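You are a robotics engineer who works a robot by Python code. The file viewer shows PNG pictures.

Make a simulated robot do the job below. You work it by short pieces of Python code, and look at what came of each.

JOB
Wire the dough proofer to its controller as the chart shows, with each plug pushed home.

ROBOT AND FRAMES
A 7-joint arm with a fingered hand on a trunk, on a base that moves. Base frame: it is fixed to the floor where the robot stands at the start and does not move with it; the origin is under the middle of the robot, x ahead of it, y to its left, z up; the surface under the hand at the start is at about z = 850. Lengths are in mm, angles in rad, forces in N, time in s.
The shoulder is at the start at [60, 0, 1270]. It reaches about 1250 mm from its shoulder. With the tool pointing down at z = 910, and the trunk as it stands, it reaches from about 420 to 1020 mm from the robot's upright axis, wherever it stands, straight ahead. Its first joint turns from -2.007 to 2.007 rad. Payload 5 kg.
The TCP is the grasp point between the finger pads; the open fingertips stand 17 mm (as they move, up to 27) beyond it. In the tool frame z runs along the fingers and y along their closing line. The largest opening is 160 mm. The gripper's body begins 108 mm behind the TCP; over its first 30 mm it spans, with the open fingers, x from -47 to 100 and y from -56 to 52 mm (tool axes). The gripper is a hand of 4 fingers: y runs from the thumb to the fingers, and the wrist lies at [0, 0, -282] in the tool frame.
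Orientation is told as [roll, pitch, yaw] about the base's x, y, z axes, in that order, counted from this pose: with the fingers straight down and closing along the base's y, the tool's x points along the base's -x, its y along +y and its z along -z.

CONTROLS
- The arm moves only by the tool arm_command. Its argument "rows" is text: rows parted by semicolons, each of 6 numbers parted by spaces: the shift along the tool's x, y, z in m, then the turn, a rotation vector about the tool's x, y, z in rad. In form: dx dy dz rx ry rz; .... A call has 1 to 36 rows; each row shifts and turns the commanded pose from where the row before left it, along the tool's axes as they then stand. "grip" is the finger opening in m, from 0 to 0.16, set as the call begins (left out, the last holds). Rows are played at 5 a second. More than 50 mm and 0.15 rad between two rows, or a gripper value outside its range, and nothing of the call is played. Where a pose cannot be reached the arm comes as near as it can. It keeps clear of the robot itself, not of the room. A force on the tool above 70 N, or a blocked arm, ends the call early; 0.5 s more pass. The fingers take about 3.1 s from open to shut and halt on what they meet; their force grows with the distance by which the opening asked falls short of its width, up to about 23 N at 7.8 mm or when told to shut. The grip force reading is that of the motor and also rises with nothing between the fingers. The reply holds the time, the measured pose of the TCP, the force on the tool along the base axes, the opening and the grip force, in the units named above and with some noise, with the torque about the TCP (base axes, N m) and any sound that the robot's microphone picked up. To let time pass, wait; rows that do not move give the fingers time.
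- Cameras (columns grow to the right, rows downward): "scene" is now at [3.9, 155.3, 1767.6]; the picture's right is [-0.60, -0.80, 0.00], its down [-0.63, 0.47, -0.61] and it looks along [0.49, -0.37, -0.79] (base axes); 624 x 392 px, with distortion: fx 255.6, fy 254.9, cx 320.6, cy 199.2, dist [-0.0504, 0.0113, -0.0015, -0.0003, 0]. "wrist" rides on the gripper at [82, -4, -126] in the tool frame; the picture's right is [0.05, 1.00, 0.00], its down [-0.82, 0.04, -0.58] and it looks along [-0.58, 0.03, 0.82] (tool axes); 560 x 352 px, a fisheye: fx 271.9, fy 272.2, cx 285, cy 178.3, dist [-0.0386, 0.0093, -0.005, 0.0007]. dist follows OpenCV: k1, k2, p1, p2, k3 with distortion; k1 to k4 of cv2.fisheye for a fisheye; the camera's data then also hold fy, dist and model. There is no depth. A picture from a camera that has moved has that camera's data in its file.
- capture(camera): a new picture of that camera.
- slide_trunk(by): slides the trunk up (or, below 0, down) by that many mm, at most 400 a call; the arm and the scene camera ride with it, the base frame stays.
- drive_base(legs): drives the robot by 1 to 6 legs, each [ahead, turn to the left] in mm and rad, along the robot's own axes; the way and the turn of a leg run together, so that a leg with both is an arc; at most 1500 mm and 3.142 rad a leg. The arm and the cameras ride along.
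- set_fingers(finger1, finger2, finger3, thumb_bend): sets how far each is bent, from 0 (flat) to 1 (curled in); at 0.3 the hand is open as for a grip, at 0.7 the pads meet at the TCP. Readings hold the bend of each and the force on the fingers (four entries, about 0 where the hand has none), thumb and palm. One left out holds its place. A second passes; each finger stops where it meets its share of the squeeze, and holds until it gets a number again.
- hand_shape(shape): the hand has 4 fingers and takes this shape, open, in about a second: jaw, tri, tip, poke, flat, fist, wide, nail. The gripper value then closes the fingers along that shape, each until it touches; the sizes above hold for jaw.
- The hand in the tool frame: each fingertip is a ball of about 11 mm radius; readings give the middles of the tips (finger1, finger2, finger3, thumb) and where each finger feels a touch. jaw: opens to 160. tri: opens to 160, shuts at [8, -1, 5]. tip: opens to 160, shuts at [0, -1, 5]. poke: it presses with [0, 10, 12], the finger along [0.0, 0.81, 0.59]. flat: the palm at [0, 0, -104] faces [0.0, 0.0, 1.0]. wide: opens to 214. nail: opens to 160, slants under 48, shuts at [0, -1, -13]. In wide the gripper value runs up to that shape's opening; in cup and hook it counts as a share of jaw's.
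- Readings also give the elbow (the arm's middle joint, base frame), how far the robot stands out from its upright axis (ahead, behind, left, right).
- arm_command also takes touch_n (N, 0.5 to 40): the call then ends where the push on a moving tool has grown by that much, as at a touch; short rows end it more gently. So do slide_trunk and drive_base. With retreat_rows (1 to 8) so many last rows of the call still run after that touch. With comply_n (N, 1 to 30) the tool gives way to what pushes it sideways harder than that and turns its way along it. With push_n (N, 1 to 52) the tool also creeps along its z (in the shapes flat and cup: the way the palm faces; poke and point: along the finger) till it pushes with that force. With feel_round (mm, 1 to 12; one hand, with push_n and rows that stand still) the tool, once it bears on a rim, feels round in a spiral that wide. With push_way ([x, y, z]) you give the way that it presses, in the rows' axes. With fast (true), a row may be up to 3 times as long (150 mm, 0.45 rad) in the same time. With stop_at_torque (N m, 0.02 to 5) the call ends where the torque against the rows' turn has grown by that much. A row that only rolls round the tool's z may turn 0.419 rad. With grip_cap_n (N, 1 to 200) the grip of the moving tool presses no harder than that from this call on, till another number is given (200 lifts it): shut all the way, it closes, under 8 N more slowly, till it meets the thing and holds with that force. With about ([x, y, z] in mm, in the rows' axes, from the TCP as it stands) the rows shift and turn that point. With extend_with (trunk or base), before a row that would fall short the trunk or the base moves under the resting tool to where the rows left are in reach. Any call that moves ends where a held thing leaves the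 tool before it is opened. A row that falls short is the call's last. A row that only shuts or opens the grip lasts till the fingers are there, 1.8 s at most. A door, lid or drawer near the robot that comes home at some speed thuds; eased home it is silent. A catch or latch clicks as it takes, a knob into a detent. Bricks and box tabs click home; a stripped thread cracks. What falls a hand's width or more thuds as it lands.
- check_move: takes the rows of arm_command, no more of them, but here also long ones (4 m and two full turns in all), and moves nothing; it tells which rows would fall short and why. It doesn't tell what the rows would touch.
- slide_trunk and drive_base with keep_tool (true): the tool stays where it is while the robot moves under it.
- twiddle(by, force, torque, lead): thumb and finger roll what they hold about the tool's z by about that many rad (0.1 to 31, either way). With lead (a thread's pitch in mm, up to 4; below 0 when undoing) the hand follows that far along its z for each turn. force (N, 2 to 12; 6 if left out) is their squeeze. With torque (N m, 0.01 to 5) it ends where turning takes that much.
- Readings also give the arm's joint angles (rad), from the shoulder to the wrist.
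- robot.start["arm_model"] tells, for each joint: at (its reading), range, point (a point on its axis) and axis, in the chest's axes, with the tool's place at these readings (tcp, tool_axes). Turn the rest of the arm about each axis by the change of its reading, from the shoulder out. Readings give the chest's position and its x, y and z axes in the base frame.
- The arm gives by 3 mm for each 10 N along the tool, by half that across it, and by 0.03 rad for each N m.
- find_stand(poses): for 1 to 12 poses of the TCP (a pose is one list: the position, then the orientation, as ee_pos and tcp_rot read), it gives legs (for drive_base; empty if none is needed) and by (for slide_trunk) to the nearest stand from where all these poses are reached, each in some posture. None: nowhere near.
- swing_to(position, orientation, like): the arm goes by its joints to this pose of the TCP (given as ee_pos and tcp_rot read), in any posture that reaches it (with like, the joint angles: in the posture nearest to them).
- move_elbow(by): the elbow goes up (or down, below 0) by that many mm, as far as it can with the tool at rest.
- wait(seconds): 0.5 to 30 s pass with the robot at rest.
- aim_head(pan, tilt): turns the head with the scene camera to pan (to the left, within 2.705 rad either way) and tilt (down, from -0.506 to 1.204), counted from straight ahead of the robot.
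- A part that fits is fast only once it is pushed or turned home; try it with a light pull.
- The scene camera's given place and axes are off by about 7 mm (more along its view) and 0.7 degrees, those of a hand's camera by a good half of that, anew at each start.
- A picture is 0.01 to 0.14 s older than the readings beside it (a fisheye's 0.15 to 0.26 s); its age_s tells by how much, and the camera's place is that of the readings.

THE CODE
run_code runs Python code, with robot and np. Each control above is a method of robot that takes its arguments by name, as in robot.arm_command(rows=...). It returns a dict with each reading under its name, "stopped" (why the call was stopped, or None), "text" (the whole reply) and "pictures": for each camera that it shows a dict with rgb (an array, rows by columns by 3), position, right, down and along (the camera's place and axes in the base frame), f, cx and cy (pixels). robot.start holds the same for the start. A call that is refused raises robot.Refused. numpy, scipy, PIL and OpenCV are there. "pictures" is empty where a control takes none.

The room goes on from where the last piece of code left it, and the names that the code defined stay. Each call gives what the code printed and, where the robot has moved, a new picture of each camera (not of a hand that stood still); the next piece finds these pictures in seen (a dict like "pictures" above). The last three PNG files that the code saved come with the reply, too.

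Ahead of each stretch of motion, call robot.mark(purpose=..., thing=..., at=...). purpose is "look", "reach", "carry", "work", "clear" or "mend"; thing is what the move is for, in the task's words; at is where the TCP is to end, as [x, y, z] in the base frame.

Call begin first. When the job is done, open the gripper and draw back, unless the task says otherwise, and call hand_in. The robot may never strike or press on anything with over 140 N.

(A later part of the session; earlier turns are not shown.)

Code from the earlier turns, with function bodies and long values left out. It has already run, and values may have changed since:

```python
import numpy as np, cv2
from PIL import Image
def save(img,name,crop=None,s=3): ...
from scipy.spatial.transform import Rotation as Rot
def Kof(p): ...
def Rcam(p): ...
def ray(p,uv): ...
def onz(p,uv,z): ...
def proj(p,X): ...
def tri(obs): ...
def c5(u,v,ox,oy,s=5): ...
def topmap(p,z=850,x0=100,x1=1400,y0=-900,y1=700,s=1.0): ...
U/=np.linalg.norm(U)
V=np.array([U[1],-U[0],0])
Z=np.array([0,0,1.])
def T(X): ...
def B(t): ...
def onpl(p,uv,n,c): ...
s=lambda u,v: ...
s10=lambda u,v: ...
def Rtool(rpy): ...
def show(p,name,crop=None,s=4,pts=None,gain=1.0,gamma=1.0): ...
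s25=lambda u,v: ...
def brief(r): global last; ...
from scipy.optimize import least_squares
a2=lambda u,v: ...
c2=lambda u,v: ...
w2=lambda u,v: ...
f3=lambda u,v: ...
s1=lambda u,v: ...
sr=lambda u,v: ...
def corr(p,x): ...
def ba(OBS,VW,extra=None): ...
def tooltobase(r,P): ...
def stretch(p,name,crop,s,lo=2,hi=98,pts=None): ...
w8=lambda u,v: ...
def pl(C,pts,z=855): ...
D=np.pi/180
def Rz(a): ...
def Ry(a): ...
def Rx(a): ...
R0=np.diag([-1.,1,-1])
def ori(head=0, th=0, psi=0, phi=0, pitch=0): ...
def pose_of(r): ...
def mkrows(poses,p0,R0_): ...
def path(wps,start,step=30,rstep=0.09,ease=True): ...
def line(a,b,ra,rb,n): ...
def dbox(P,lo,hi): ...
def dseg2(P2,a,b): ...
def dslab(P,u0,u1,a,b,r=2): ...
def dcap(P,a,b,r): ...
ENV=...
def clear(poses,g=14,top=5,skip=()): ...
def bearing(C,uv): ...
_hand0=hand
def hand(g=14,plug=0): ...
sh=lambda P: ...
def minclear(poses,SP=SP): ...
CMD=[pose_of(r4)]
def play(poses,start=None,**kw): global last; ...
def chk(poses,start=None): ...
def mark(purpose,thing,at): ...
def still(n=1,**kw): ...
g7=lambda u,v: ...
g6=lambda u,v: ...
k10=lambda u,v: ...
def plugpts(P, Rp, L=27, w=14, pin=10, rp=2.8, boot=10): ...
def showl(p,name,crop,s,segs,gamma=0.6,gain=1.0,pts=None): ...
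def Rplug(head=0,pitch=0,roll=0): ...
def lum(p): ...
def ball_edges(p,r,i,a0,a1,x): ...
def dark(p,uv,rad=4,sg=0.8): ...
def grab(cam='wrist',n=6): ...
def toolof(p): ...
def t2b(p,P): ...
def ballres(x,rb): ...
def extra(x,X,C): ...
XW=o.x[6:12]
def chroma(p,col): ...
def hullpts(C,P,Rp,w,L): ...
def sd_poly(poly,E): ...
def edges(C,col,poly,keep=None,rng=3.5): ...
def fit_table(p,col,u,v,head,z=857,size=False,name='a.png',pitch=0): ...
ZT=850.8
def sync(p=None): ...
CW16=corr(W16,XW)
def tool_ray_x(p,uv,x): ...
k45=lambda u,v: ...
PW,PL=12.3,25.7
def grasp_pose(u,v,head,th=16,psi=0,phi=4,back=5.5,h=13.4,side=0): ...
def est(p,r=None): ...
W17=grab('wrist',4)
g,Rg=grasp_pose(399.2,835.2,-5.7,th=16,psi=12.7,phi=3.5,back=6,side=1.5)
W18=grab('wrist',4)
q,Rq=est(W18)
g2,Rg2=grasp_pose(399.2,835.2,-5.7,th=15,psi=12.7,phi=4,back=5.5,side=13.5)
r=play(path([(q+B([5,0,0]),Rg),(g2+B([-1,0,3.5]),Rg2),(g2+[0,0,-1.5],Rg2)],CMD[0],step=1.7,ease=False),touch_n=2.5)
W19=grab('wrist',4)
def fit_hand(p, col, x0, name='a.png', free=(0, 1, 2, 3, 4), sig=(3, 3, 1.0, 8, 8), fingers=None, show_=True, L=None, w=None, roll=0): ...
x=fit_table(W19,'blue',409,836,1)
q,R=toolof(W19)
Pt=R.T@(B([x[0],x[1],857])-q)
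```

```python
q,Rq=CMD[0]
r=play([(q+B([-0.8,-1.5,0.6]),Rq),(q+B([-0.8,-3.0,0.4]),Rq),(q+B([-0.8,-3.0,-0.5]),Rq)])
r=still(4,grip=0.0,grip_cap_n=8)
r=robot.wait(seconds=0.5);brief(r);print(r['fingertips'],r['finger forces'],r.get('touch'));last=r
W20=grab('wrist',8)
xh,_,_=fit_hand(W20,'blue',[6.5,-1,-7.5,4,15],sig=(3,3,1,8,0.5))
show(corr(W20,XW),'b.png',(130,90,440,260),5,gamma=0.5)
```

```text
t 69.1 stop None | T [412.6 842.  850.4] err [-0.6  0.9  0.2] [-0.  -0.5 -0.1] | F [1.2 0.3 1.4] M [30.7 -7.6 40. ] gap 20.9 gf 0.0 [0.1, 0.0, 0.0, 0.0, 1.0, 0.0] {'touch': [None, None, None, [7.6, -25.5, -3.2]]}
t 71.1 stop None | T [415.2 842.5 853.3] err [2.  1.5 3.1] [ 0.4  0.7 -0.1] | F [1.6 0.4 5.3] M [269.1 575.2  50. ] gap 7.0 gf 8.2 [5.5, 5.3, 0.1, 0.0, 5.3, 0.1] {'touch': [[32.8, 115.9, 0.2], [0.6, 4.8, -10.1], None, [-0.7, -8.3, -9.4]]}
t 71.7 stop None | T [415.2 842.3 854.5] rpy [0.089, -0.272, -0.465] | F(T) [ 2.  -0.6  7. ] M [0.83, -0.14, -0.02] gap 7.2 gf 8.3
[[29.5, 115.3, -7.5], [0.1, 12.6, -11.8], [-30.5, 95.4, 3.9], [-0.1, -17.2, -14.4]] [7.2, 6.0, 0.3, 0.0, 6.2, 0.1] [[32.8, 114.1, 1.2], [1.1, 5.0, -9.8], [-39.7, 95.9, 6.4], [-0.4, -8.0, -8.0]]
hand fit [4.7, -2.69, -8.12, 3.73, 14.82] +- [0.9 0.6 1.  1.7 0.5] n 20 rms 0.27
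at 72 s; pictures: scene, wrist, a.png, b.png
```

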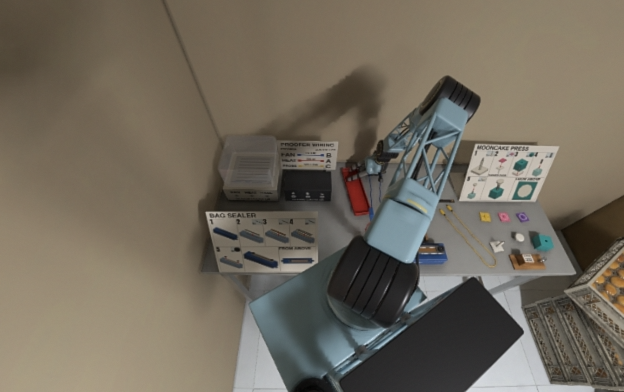

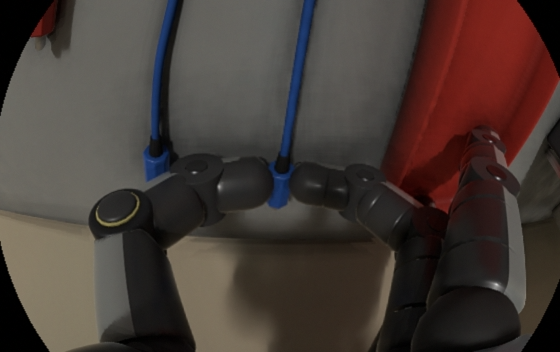

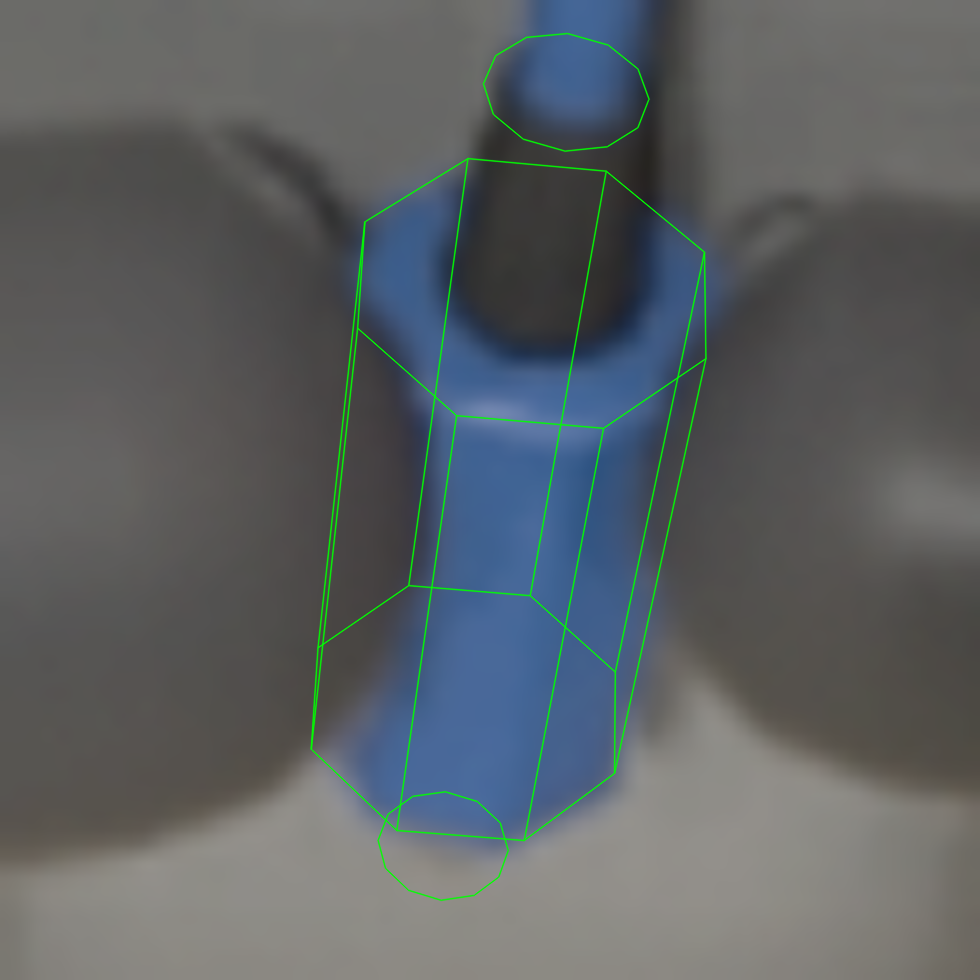

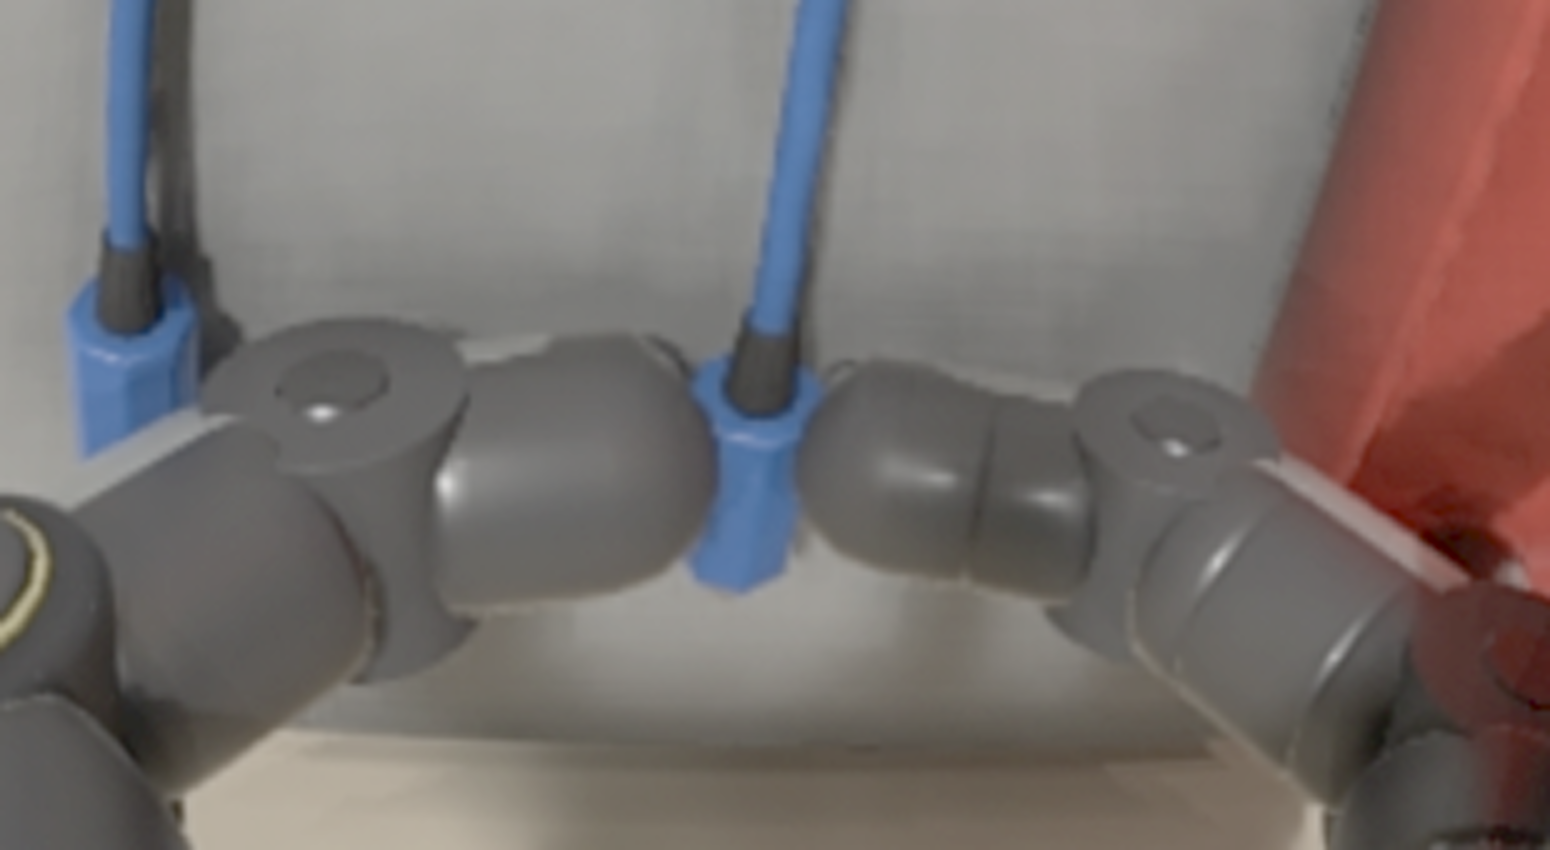

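```python
mark('carry','blue plug to socket B',[737,640,900])
q,Rq=CMD[0]
r=play([(q+B([2,0,14]),Rq),(q+B([4,-1,34]),Rq),(q+B([5,-5,52]),Rq),(q+B([6,-12,64]),Rq),(q+B([7,-20,70]),Rq)])
print(r['fingertips'],r['bend'])
W21=grab('wrist',8)
xh1,_,_=fit_hand(W21,'blue',xh,sig=(3,3,1,8,8))
show(corr(W21,XW),'b.png',None,3,gamma=0.5)
```

```text
t 73.4 stop None | T [421.6 821.7 922. ] err [1.4 0.6 1.8] [ 0.  -0.2  0. ] | F [ 0.2  1.4 -0.2] M [ 16.9 -10.7   0. ] gap 6.4 gf 3.5 [0.0, 3.4, 0.0, 0.0, 3.4, 0.0] {'touch': [None, [1.0, 4.8, -9.1], None, [-0.5, -7.5, -9.1]]}
[[29.6, 110.7, -1.9], [0.1, 12.6, -11.8], [-29.6, 106.1, -1.9], [-0.1, -17.2, -14.4]] [0.12, 0.73, 0.18, 0.59]
hand fit [5.33, -2.21, -8.02, 5.39, 13.5] +- [0.8 0.9 1.  2.4 1.9] n 21 rms 0.17
at 73 s; pictures: scene, wrist, a.png, b.png
```

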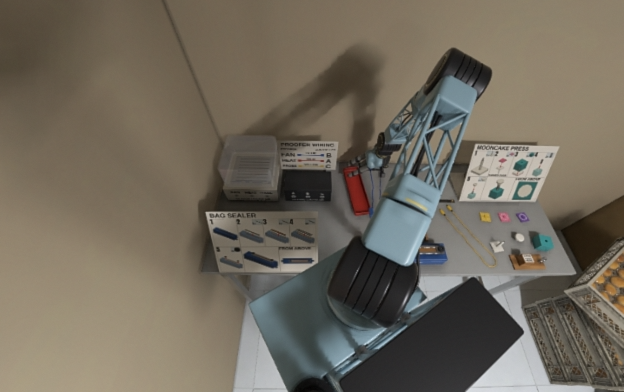

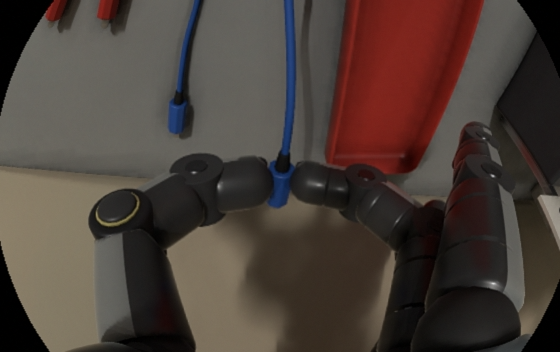

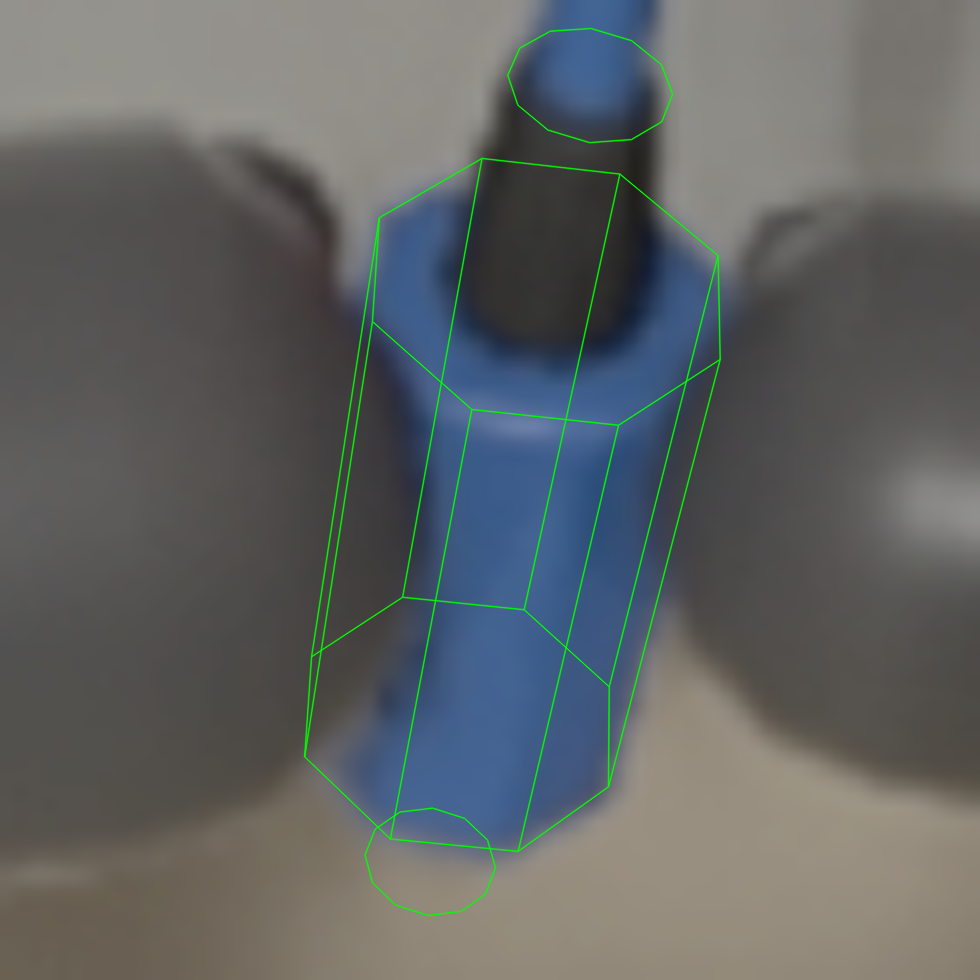

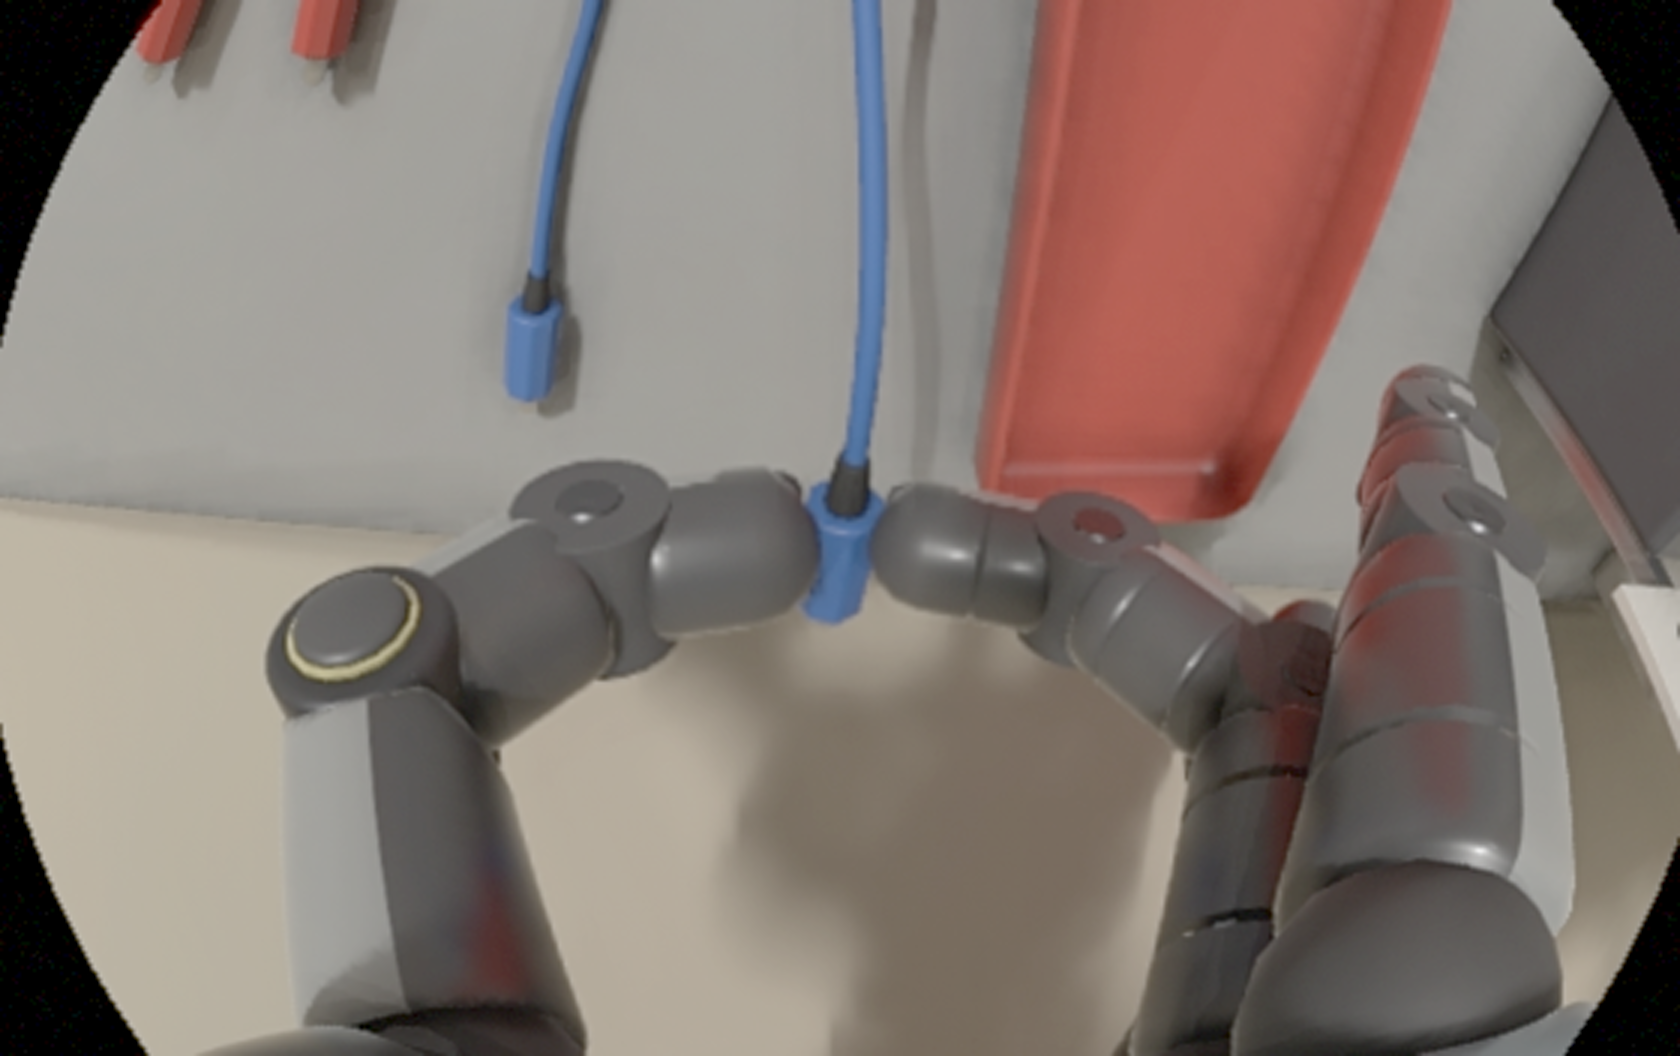

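```python
CW21=corr(W21,XW);print('tray far corners',T(onz(CW21,f3(990,490),877)),T(onz(CW21,f3(1245,515),877)),'before',T(onz(CW16,f3(1190,505),877)),T(onz(CW16,f3(1440,462),877)))
CMD[0]=est(W21)
pp=path([(B([440,740,975]),ori(3,15,4,8)),(B([520,660,985]),ori(0,15,4,15))],CMD[0],step=26)
print(clear(pp))
r=play(pp,grip=0.0,grip_cap_n=14)
print(r['fingertips'],r['bend'])
W22=grab('wrist',8);S22=grab('scene',4)
xh2,_,_=fit_hand(W22,'blue',xh,sig=(3,3,1,8,8))
show(S22,'b.png',(270,130,450,270),8,gamma=0.7)
```

```text
tray far corners [467.4 862.  877. ] [551.2 861.7 877. ] before [488.3 872.8 877. ] [573.3 857.3 877. ]
['f3/chart 36@3', 'f2/tray 45@0', 'f1/chart 53@0', 'f1/tray 54@0', 'th/table 60@0']
t 76.0 stop None | T [518.2 660.8 982.4] err [-1.8  0.8 -2.6] [ 0.  -0.1  0.1] | F [ 0.3 -0.6 -0.1] M [ 11.6 -19.1   0. ] gap 6.1 gf 6.5 [0.0, 5.0, 0.1, 0.0, 5.2, 0.0] {'touch': [None, [0.7, 5.0, -8.8], None, [0.0, -7.3, -8.5]]}
[[30.4, 102.2, 2.1], [0.1, 12.6, -11.8], [-29.6, 95.0, 3.8], [-0.1, -17.2, -14.4]] [0.18, 0.73, 0.27, 0.59]
hand fit [5.79, -2.05, -7.99, 4.12, 12.37] +- [0.7 0.3 1.  0.7 1.2] n 21 rms 0.19
at 76 s; pictures: scene, wrist, a.png, b.png
```

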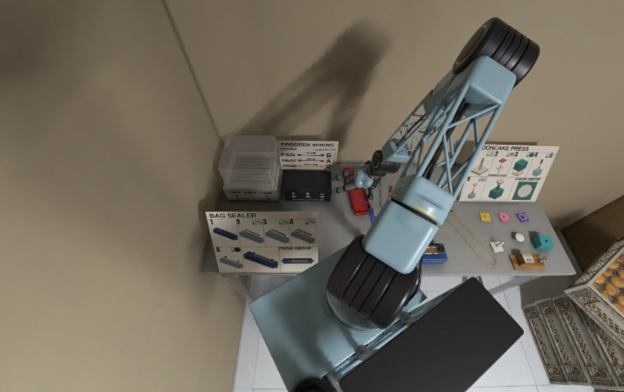

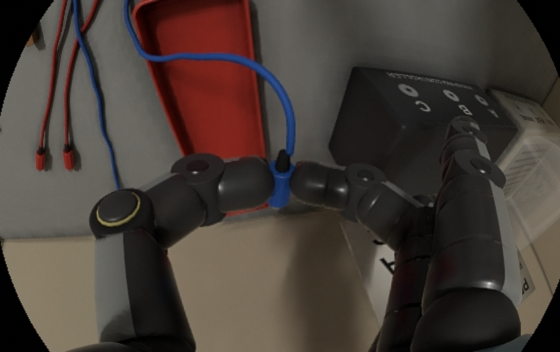

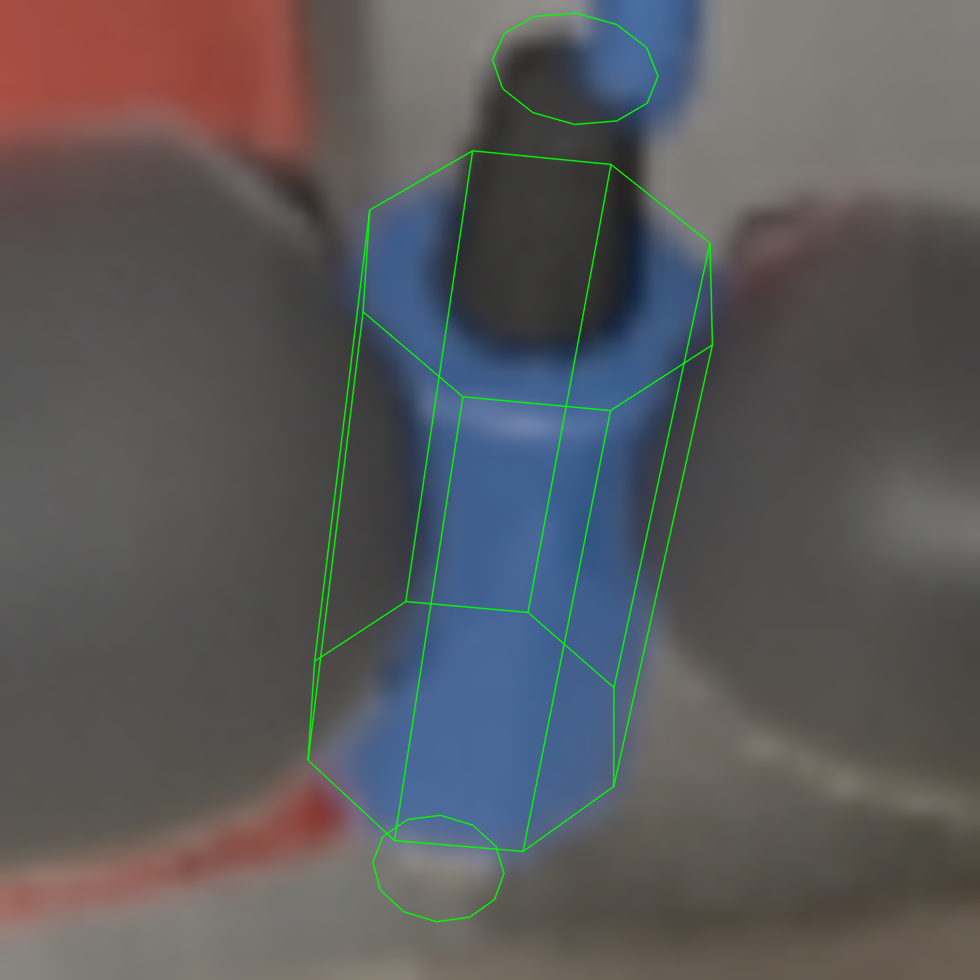

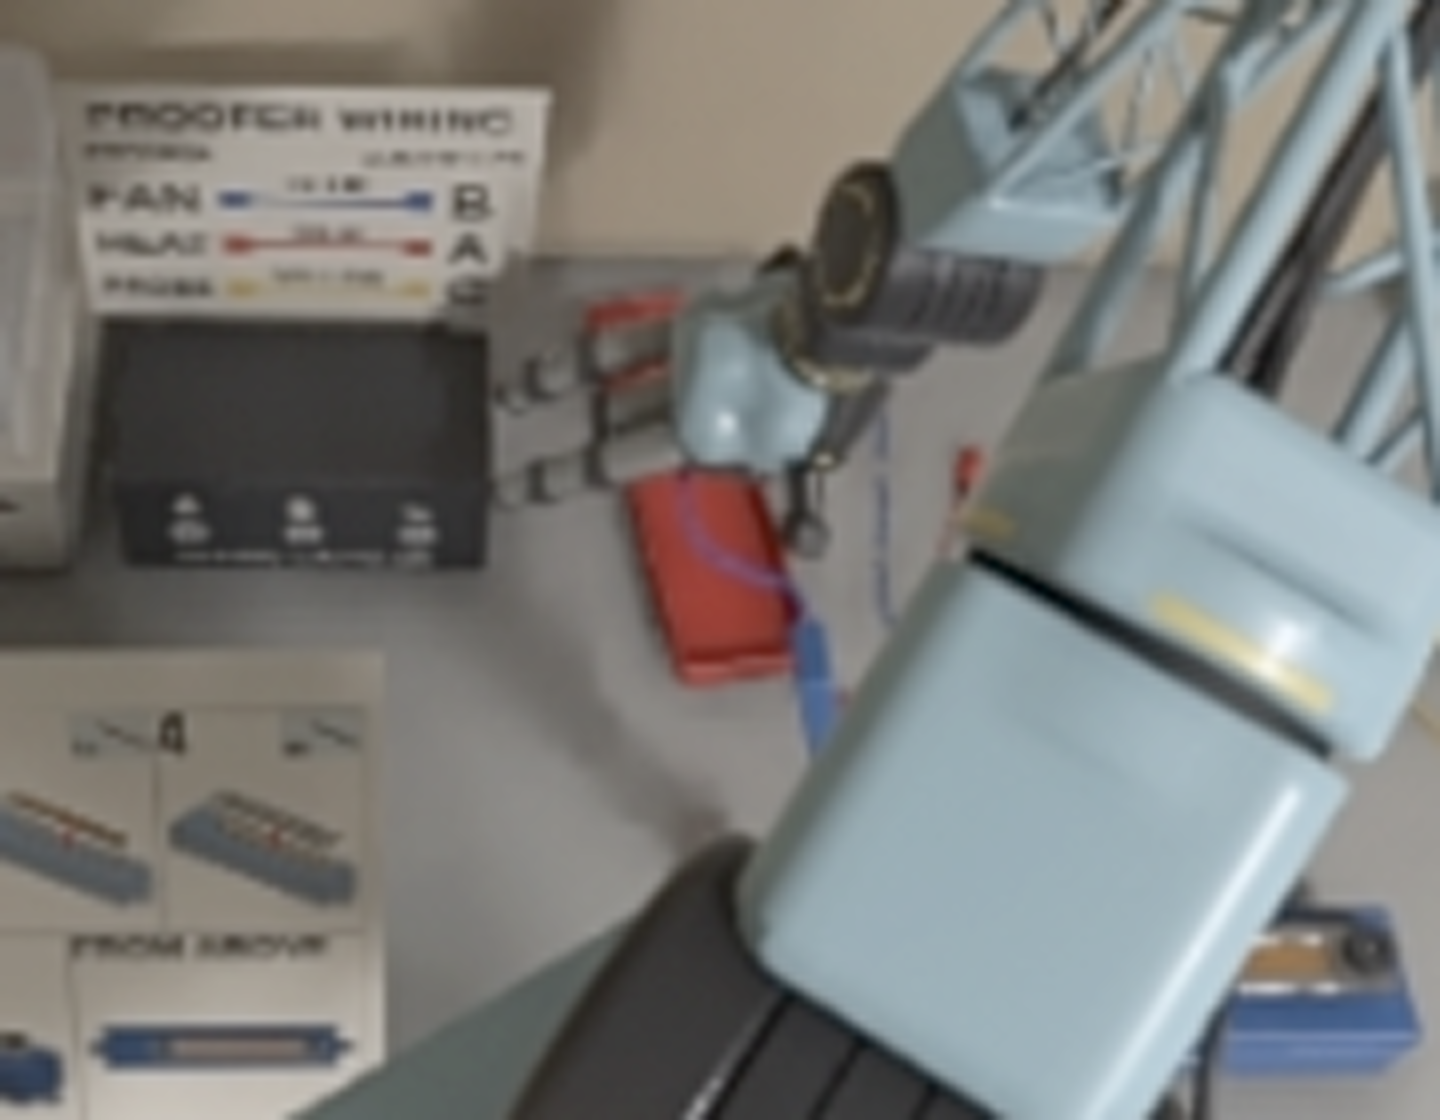

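```python
AM=robot.start['arm_model'];A_at=np.array(AM['at']);A_p=np.array(AM['point']);A_ax=np.array(AM['axis']);A_tcp=np.array(AM['tcp']);A_R=np.array(AM['tool_axes']).T
def fk(qj,r=None):
    r=r or last;R=np.array(r['chest axes']).T;t=np.array(r['chest position'],float);ps=[];ax=[]
    for i in range(7):
        ps.append(R@A_p[i]+t);ax.append(R@A_ax[i]);Ri=Rot.from_rotvec(A_ax[i]*(qj[i]-A_at[i])).as_matrix()
        t=t+R@(A_p[i]-Ri@A_p[i]);R=R@Ri
    return R@A_tcp+t,R@A_R,np.array(ps),np.array(ax)
def simik(poses,r=None):
    r=r or last;qj=np.array(r['joint angles']);out=[]
    for p,Rt in poses:
        for it in range(8):
            x,R,ps,ax=fk(qj,r);e=np.r_[(p-x)/1000,0.3*Rot.from_matrix(Rt@R.T).as_rotvec()]
            J=np.vstack([np.cross(ax,(x-ps)/1000).T,0.3*ax.T]);qj=qj+J.T@np.linalg.solve(J@J.T+1e-5*np.eye(6),e)
        out.append((qj.copy(),ps))
    return out
def armclear(poses,r=None):
    o=simik(poses,r);best={}
    for i,(qj,ps) in enumerate(o):
        P=T(ps[5]+(ps[3]-ps[5])*np.linspace(0,1,25)[:,None]);P2=T(ps[1]+(ps[3]-ps[1])*np.linspace(0,1,15)[:,None])
        for e in ('lever','card','chart','wallL','moon','hood'):
            d=min((ENV[e](P)-65).min(),(ENV[e](P2)-85).min())
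            if e not in best or d<best[e][0]: best[e]=(round(d),i)
    return sorted(best.items(),key=lambda kv:kv[1])[:3],np.round(o[-1][0],2).tolist(),T(o[-1][1][3])
x,R,ps,ax=fk(last['joint angles']);print(T(x),T(last['ee_pos']),T(ps[3]),T(last['elbow']),last['joint angles'])
SPARE=[(124.5,-14.8),(124.5,-14.8)]
def hand(g=8,plug=0):
    H=_hand0(g);o=(g-7)/2
    H['cam']=np.array(line((50,-4,-150),(88,-4,-138),12,14,4)+[np.r_[x,y,z,9] for x in (75,93) for y in (-12,4) for z in (-120,-138)])
    H['f2']=np.array(line((0,32,-118),(0,60+o/2,-56),16,13,5)+line((0,60+o/2,-56),(0,37+o,-21),13,12,4)+line((0,37+o,-21),(0,13+o,-12),12,11,4))
    H['th']=np.array(line((0,-38,-118),(0,-65-o/2,-55),17,15,5)+line((0,-65-o/2,-55),(0,-42-o,-20),15,14,4)+line((0,-42-o,-20),(0,-17-o,-14),14,12,4))
    for k,x,(y,z) in (('f1',30,SPARE[0]),('f3',-30,SPARE[1])):
        m=np.array([x,85-(124.5-y)*0.35,-67+(z+14.8)*0.4]);H[k]=np.array(line((x,32,-118),m,16,13,6)+line(m,(x,y,z),13,11,7))
    return H
SK=dict(C=667.0,B=736.5,A=806.0,PROBE=935.5,HEAT=1010.7,FAN=1086.0);VF=663.3;ZS=896.6
ENV['ctrl']=lambda P:dbox(P,(624,VF,850),(850,779,951));ENV['prf']=lambda P:dbox(P,(880,VF,850),(1137,905,952));ENV['table']=lambda P:P[:,2]-ZT
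ENV['tray']=lambda P:dbox((P-[488,725,0])@Rz(-8*D),(-42,-146,850),(42,146,877))
def Rrel(x): return (Rz(x[3]*D)@Ry(-x[4]*D)@R0).T      # plug axes in the tool frame
def sock_pose(n,x,gap,phi,du=0,dz=0,head=0,pitch=0):
    # tool pose that puts the plug's front face `gap` mm before socket n
    Rp=Rplug(head,pitch,phi);R=Rp@Rrel(x).T;ft=x[:3]+PL*Rrel(x)[:,0]
    tip=B([SK[n]+du,VF-gap+10,ZS+dz]);return tip-10*Rp[:,0]-R@ft,R
xh=np.array([5.3,-2.3,-8,4.2,14])
SPARE[:]=[(102,2),(95,4)]
pp=path([(B([620,598,950]),ori(0,14,4,24)),sock_pose('B',xh,40,30,dz=6)],CMD[0],step=26)
print(clear(pp,g=7),armclear(pp))
SPARE[:]=[(124.5,-14.8)]*2
print(clear([sock_pose('B',xh,0,30)],g=7))
```

```text
[519.5 662.9 983.3] [518.2 660.8 982.4] [ 340.7  479.5 1682.2] [ 339.7  478.1 1681. ] [1.176, 1.005, 0.367, 2.131, -0.504, -0.106, -1.534]
['f3/ctrl 25@11', 'th/table 29@11', 'wrist/lever 43@6', 'th/ctrl 47@11', 'palm/ctrl 48@11'] ([('lever', (33, 7)), ('card', (55, 11)), ('chart', (181, 11))], [0.99, 1.3, 0.45, 2.15, -0.42, -0.39, -1.5], array([ 395.8,  562.6, 1546.6]))
['th/ctrl 7@0', 'f2/ctrl 12@0', 'f3/ctrl 12@0', 'palm/ctrl 16@0', 'th/table 23@0']
at 76 s; pictures: none, as the robot has not moved
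```

```python
r=play(pp);print(r['fingertips'],r['bend'])
W23=grab('wrist',8)
xh3,_,_=fit_hand(W23,'blue',xh,sig=(3,3,1,8,8))
show(corr(W23,XW),'b.png',None,3,B([[u_,VF,ZS] for u_ in SK.values()]),gamma=0.6)
```

```text
t 79.1 stop None | T [739.9 604.9 898.1] err [-2.3  0.4 -0.3] [-0.1 -0.   0.2] | F [-0.2 -0.7 -0.3] M [19.1 11.6  0. ] gap 6.0 gf 6.6 [0.0, 5.0, 0.0, 0.0, 5.5, 0.0] {'touch': [None, [1.0, 5.2, -8.0], None, [-0.2, -6.5, -8.9]]}
[[30.4, 102.2, 2.1], [0.1, 12.6, -11.8], [-29.6, 95.0, 3.8], [-0.1, -17.2, -14.4]] [0.18, 0.73, 0.27, 0.59]
hand fit [9.06, -0.9, -7.86, 7.05, 3.89] +- [2.1 1.2 1.  3.1 5.8] n 18 rms 0.19
at 79 s; pictures: scene, wrist, a.png, b.png
```

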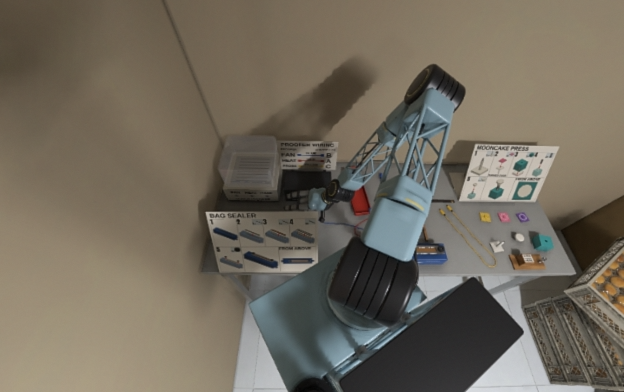

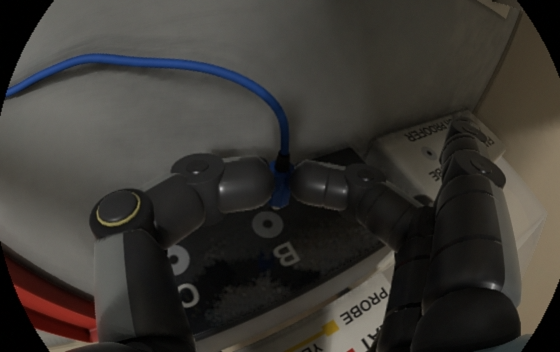

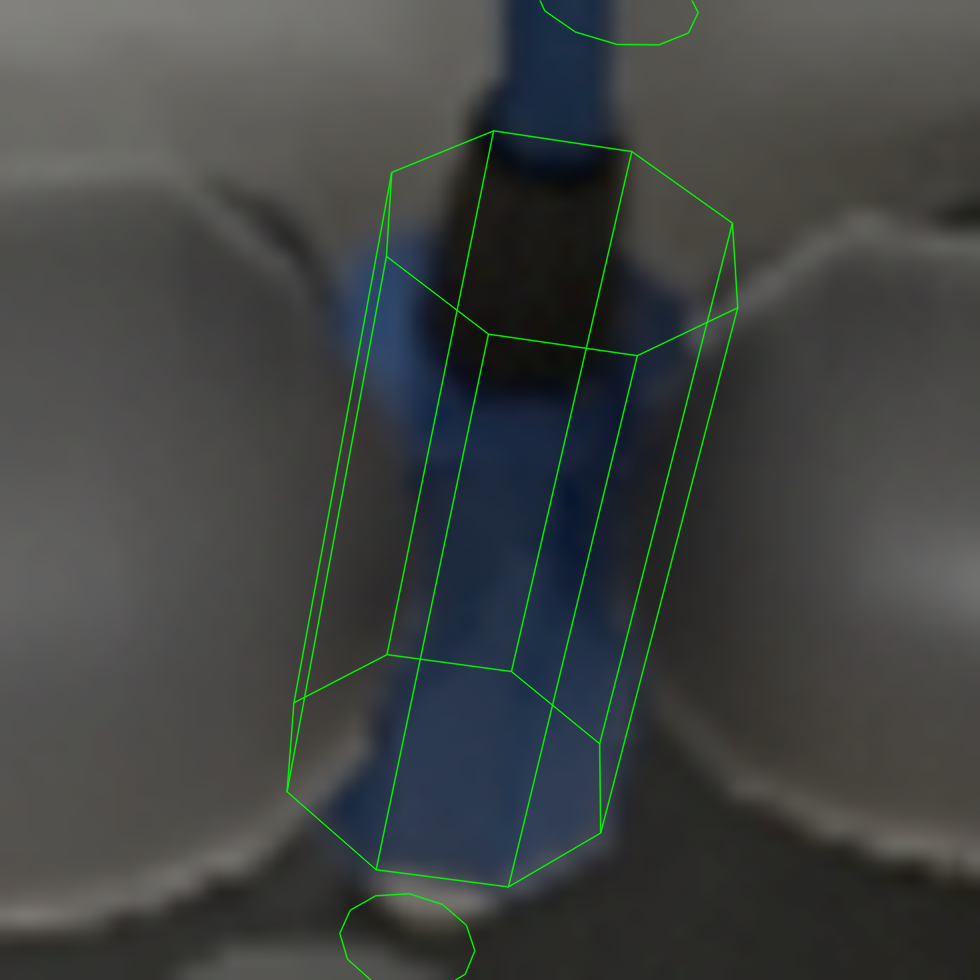

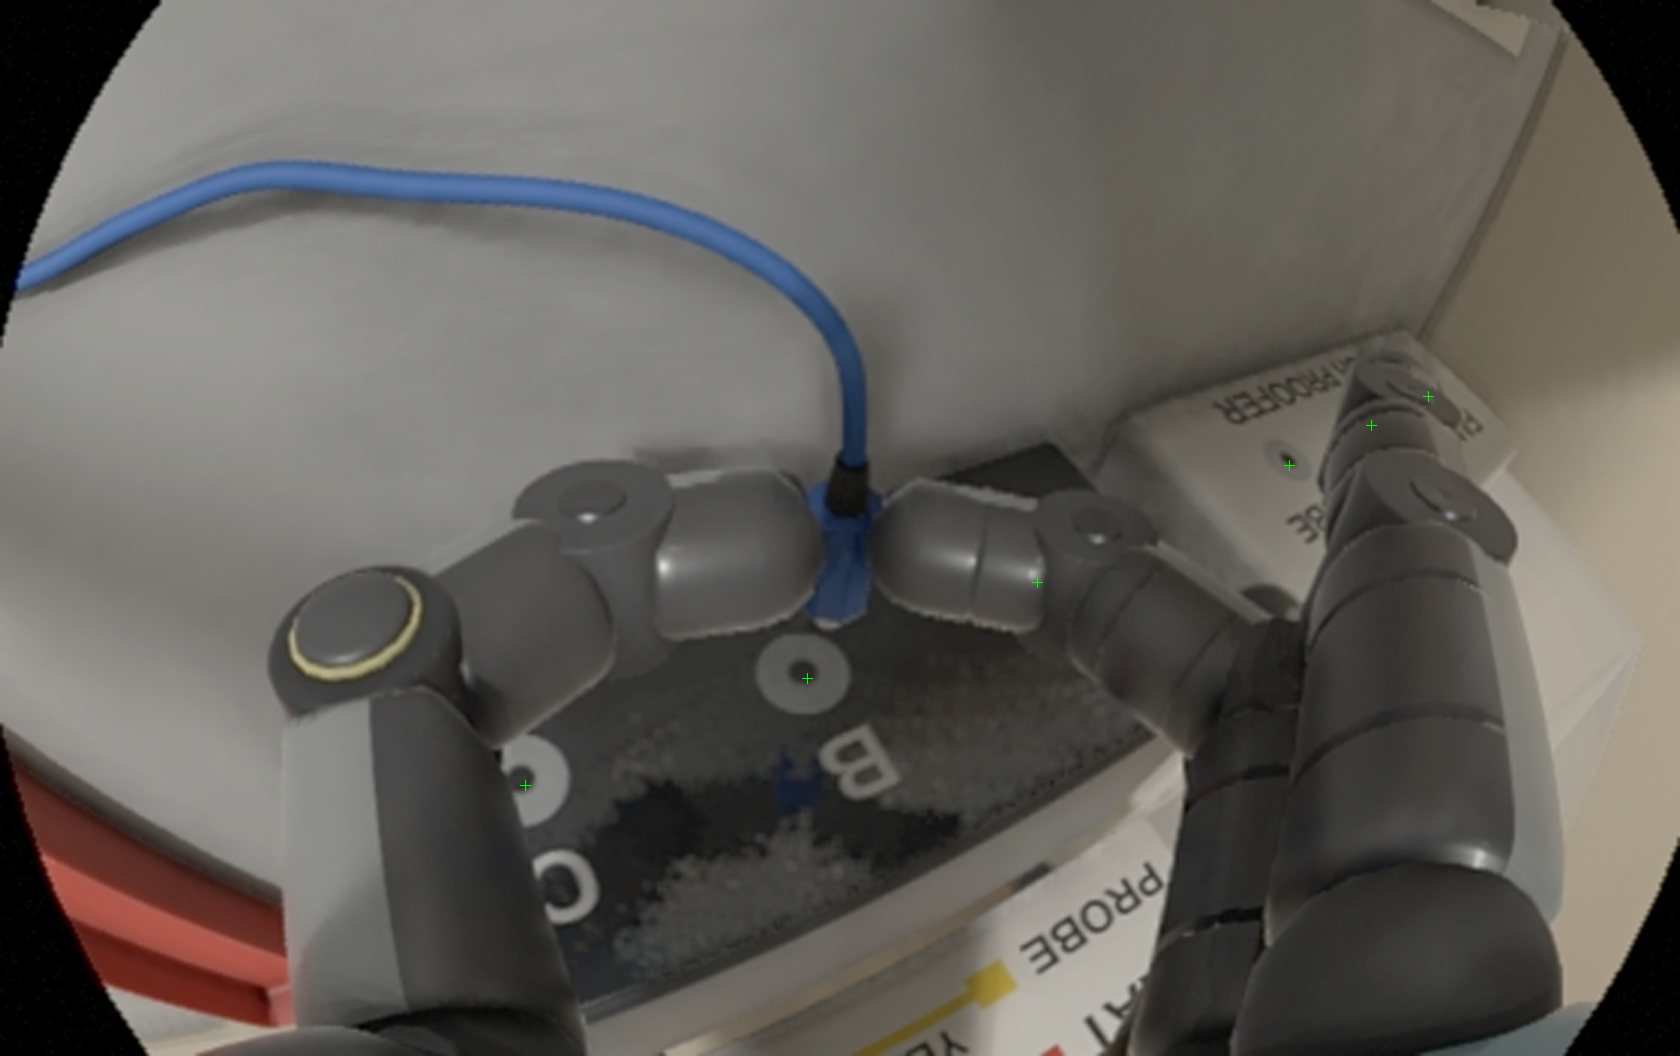

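```python
r=robot.set_fingers(finger1=0.0,finger3=0.0);brief(r);print(r['fingertips'],r['bend'],r['finger forces'])
W24=grab('wrist',8)
def strip(ps,name,crop=(255,145,305,235),s=8,gamma=0.5):
    ims=[]
    for p in ps:
        im=p['rgb'][crop[1]:crop[3],crop[0]:crop[2]].astype(np.float32);im=im/np.percentile(im,99)*230
        im=cv2.resize(np.clip(255*(np.clip(im,0,255)/255)**0.8,0,255).astype(np.uint8),None,fx=s,fy=s,interpolation=cv2.INTER_CUBIC)
        for y in range(0,im.shape[0],10*s): im[y,::6]=(0,255,0)
        for x in range(0,im.shape[1],10*s): im[::6,x]=(0,255,0)
        ims.append(im)
    Image.fromarray(np.hstack(ims)).save(name)
strip([W20,W22,W23,W24],'a.png')
```

```text
t 80.0 stop None | T [739.5 604.8 898.1] rpy [0.54, -0.249, -0.621] | F(T) [-0.4 -0.1 -0.2] M [-0.01, -0.08, 0.03] gap 118.5 gf 5.4
[[29.9, 112.8, -4.6], [0.1, 12.6, -11.8], [-30.3, 115.7, -7.0], [-0.1, -17.2, -14.4]] [0.11, 0.73, 0.1, 0.59] [0.0, 5.0, 0.0, 0.1, 5.6, 0.1]
at 80 s; pictures: scene, wrist, a.png
```

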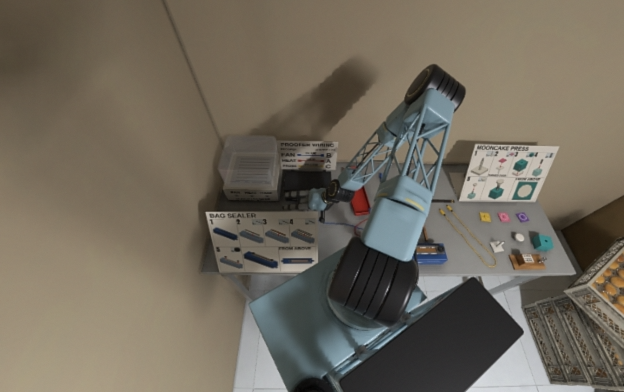

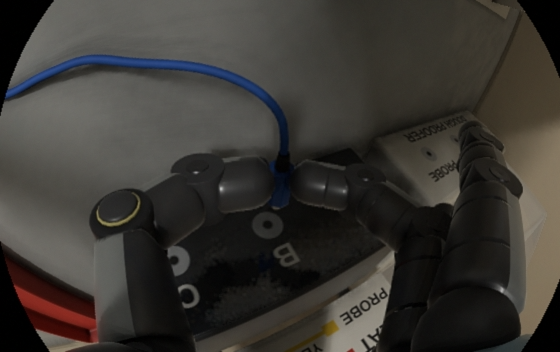

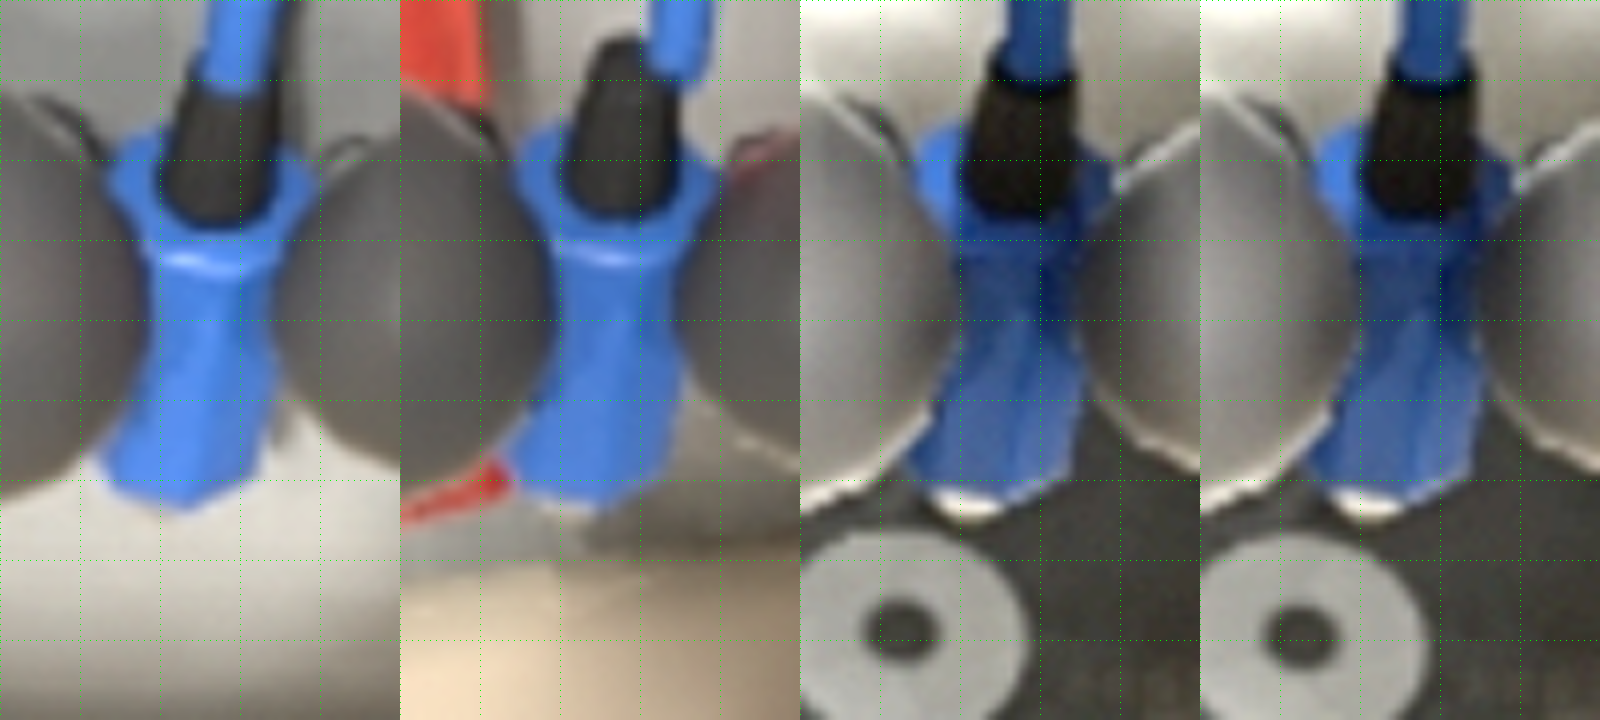

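```python
def hole(p,uv,rad=8):
    L=lum(p);u,v=np.round(uv).astype(int);w=L[v-rad:v+rad+1,u-rad:u+rad+1];yy,xx=np.mgrid[-rad:rad+1,-rad:rad+1]
    c=np.zeros(2)
    for it in range(4):
        rr=np.hypot(xx-c[0],yy-c[1]);hi=np.median(w[(rr>rad-2.5)&(rr<rad)]);lo=w[rr<rad-2].min()
        m=np.clip((hi-w)/(hi-lo)-0.25,0,0.5)*(rr<rad-1);c=np.array([(m*xx).sum(),(m*yy).sum()])/m.sum()
    return np.array([u,v])+c
def SP3(n): return B([SK[n],VF,ZS])
def relocate(p,obs,sp=1.0):
    # corrects the (noisy) camera place from socket holes; returns a picture dict with the corrected place
    def mk(x):
        q=dict(p);q['position']=p['position']+x[:3];R=Rot.from_rotvec(x[3:]).as_matrix()@Rcam(p);q['right'],q['down'],q['along']=R.T;return q
    def res(x):
        C=corr(mk(x),XW);return np.r_[np.concatenate([(proj(C,SP3(n))-uv)/sg for n,(uv,sg) in obs.items()]),x[:3]/sp,x[3:]/0.002]
    o=least_squares(res,np.zeros(6));print('reloc',T(o.x[:3]),o.x[3:]*1000,o.fun[:-6]);return mk(o.x)
hb=hole(W24,f3(803,671));hp=hole(W24,f3(1288,459),5);print(hb,hp,T(onpl(corr(W24,XW),hb,V,VF)),T(onpl(corr(W24,XW),hp,V,VF)))
Q24=relocate(W24,dict(B=(hb,0.2),PROBE=(hp,0.8)),1.3)
xh=np.array([5.2,-2.5,-7.8,4.2,14.3])
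def inhand(p,x): q,R=toolof(p);return q+R@x[:3],R@Rrel(x)
def ring(n,r): a=np.linspace(0,2*np.pi,41);return SP3(n)+r*(np.outer(np.cos(a),U)+np.outer(np.sin(a),Z))
showl(corr(Q24,XW),'a.png',np.array((240,145,320,245)),12,plugpts(*inhand(Q24,xh),L=PL,w=PW,rp=2.0)+[ring('B',3.2),ring('B',11)],gamma=0.5)
```

```text
[267.2 224.2] [428.5 153.2] [735.8 663.3 895.1] [936.1 663.3 894.3]
reloc [0.8 0.5 1.1] [ 0.3 -0.8 -0.1] [ 0.1 -0.   0.1  0.6]
at 80 s; pictures: a.png
```

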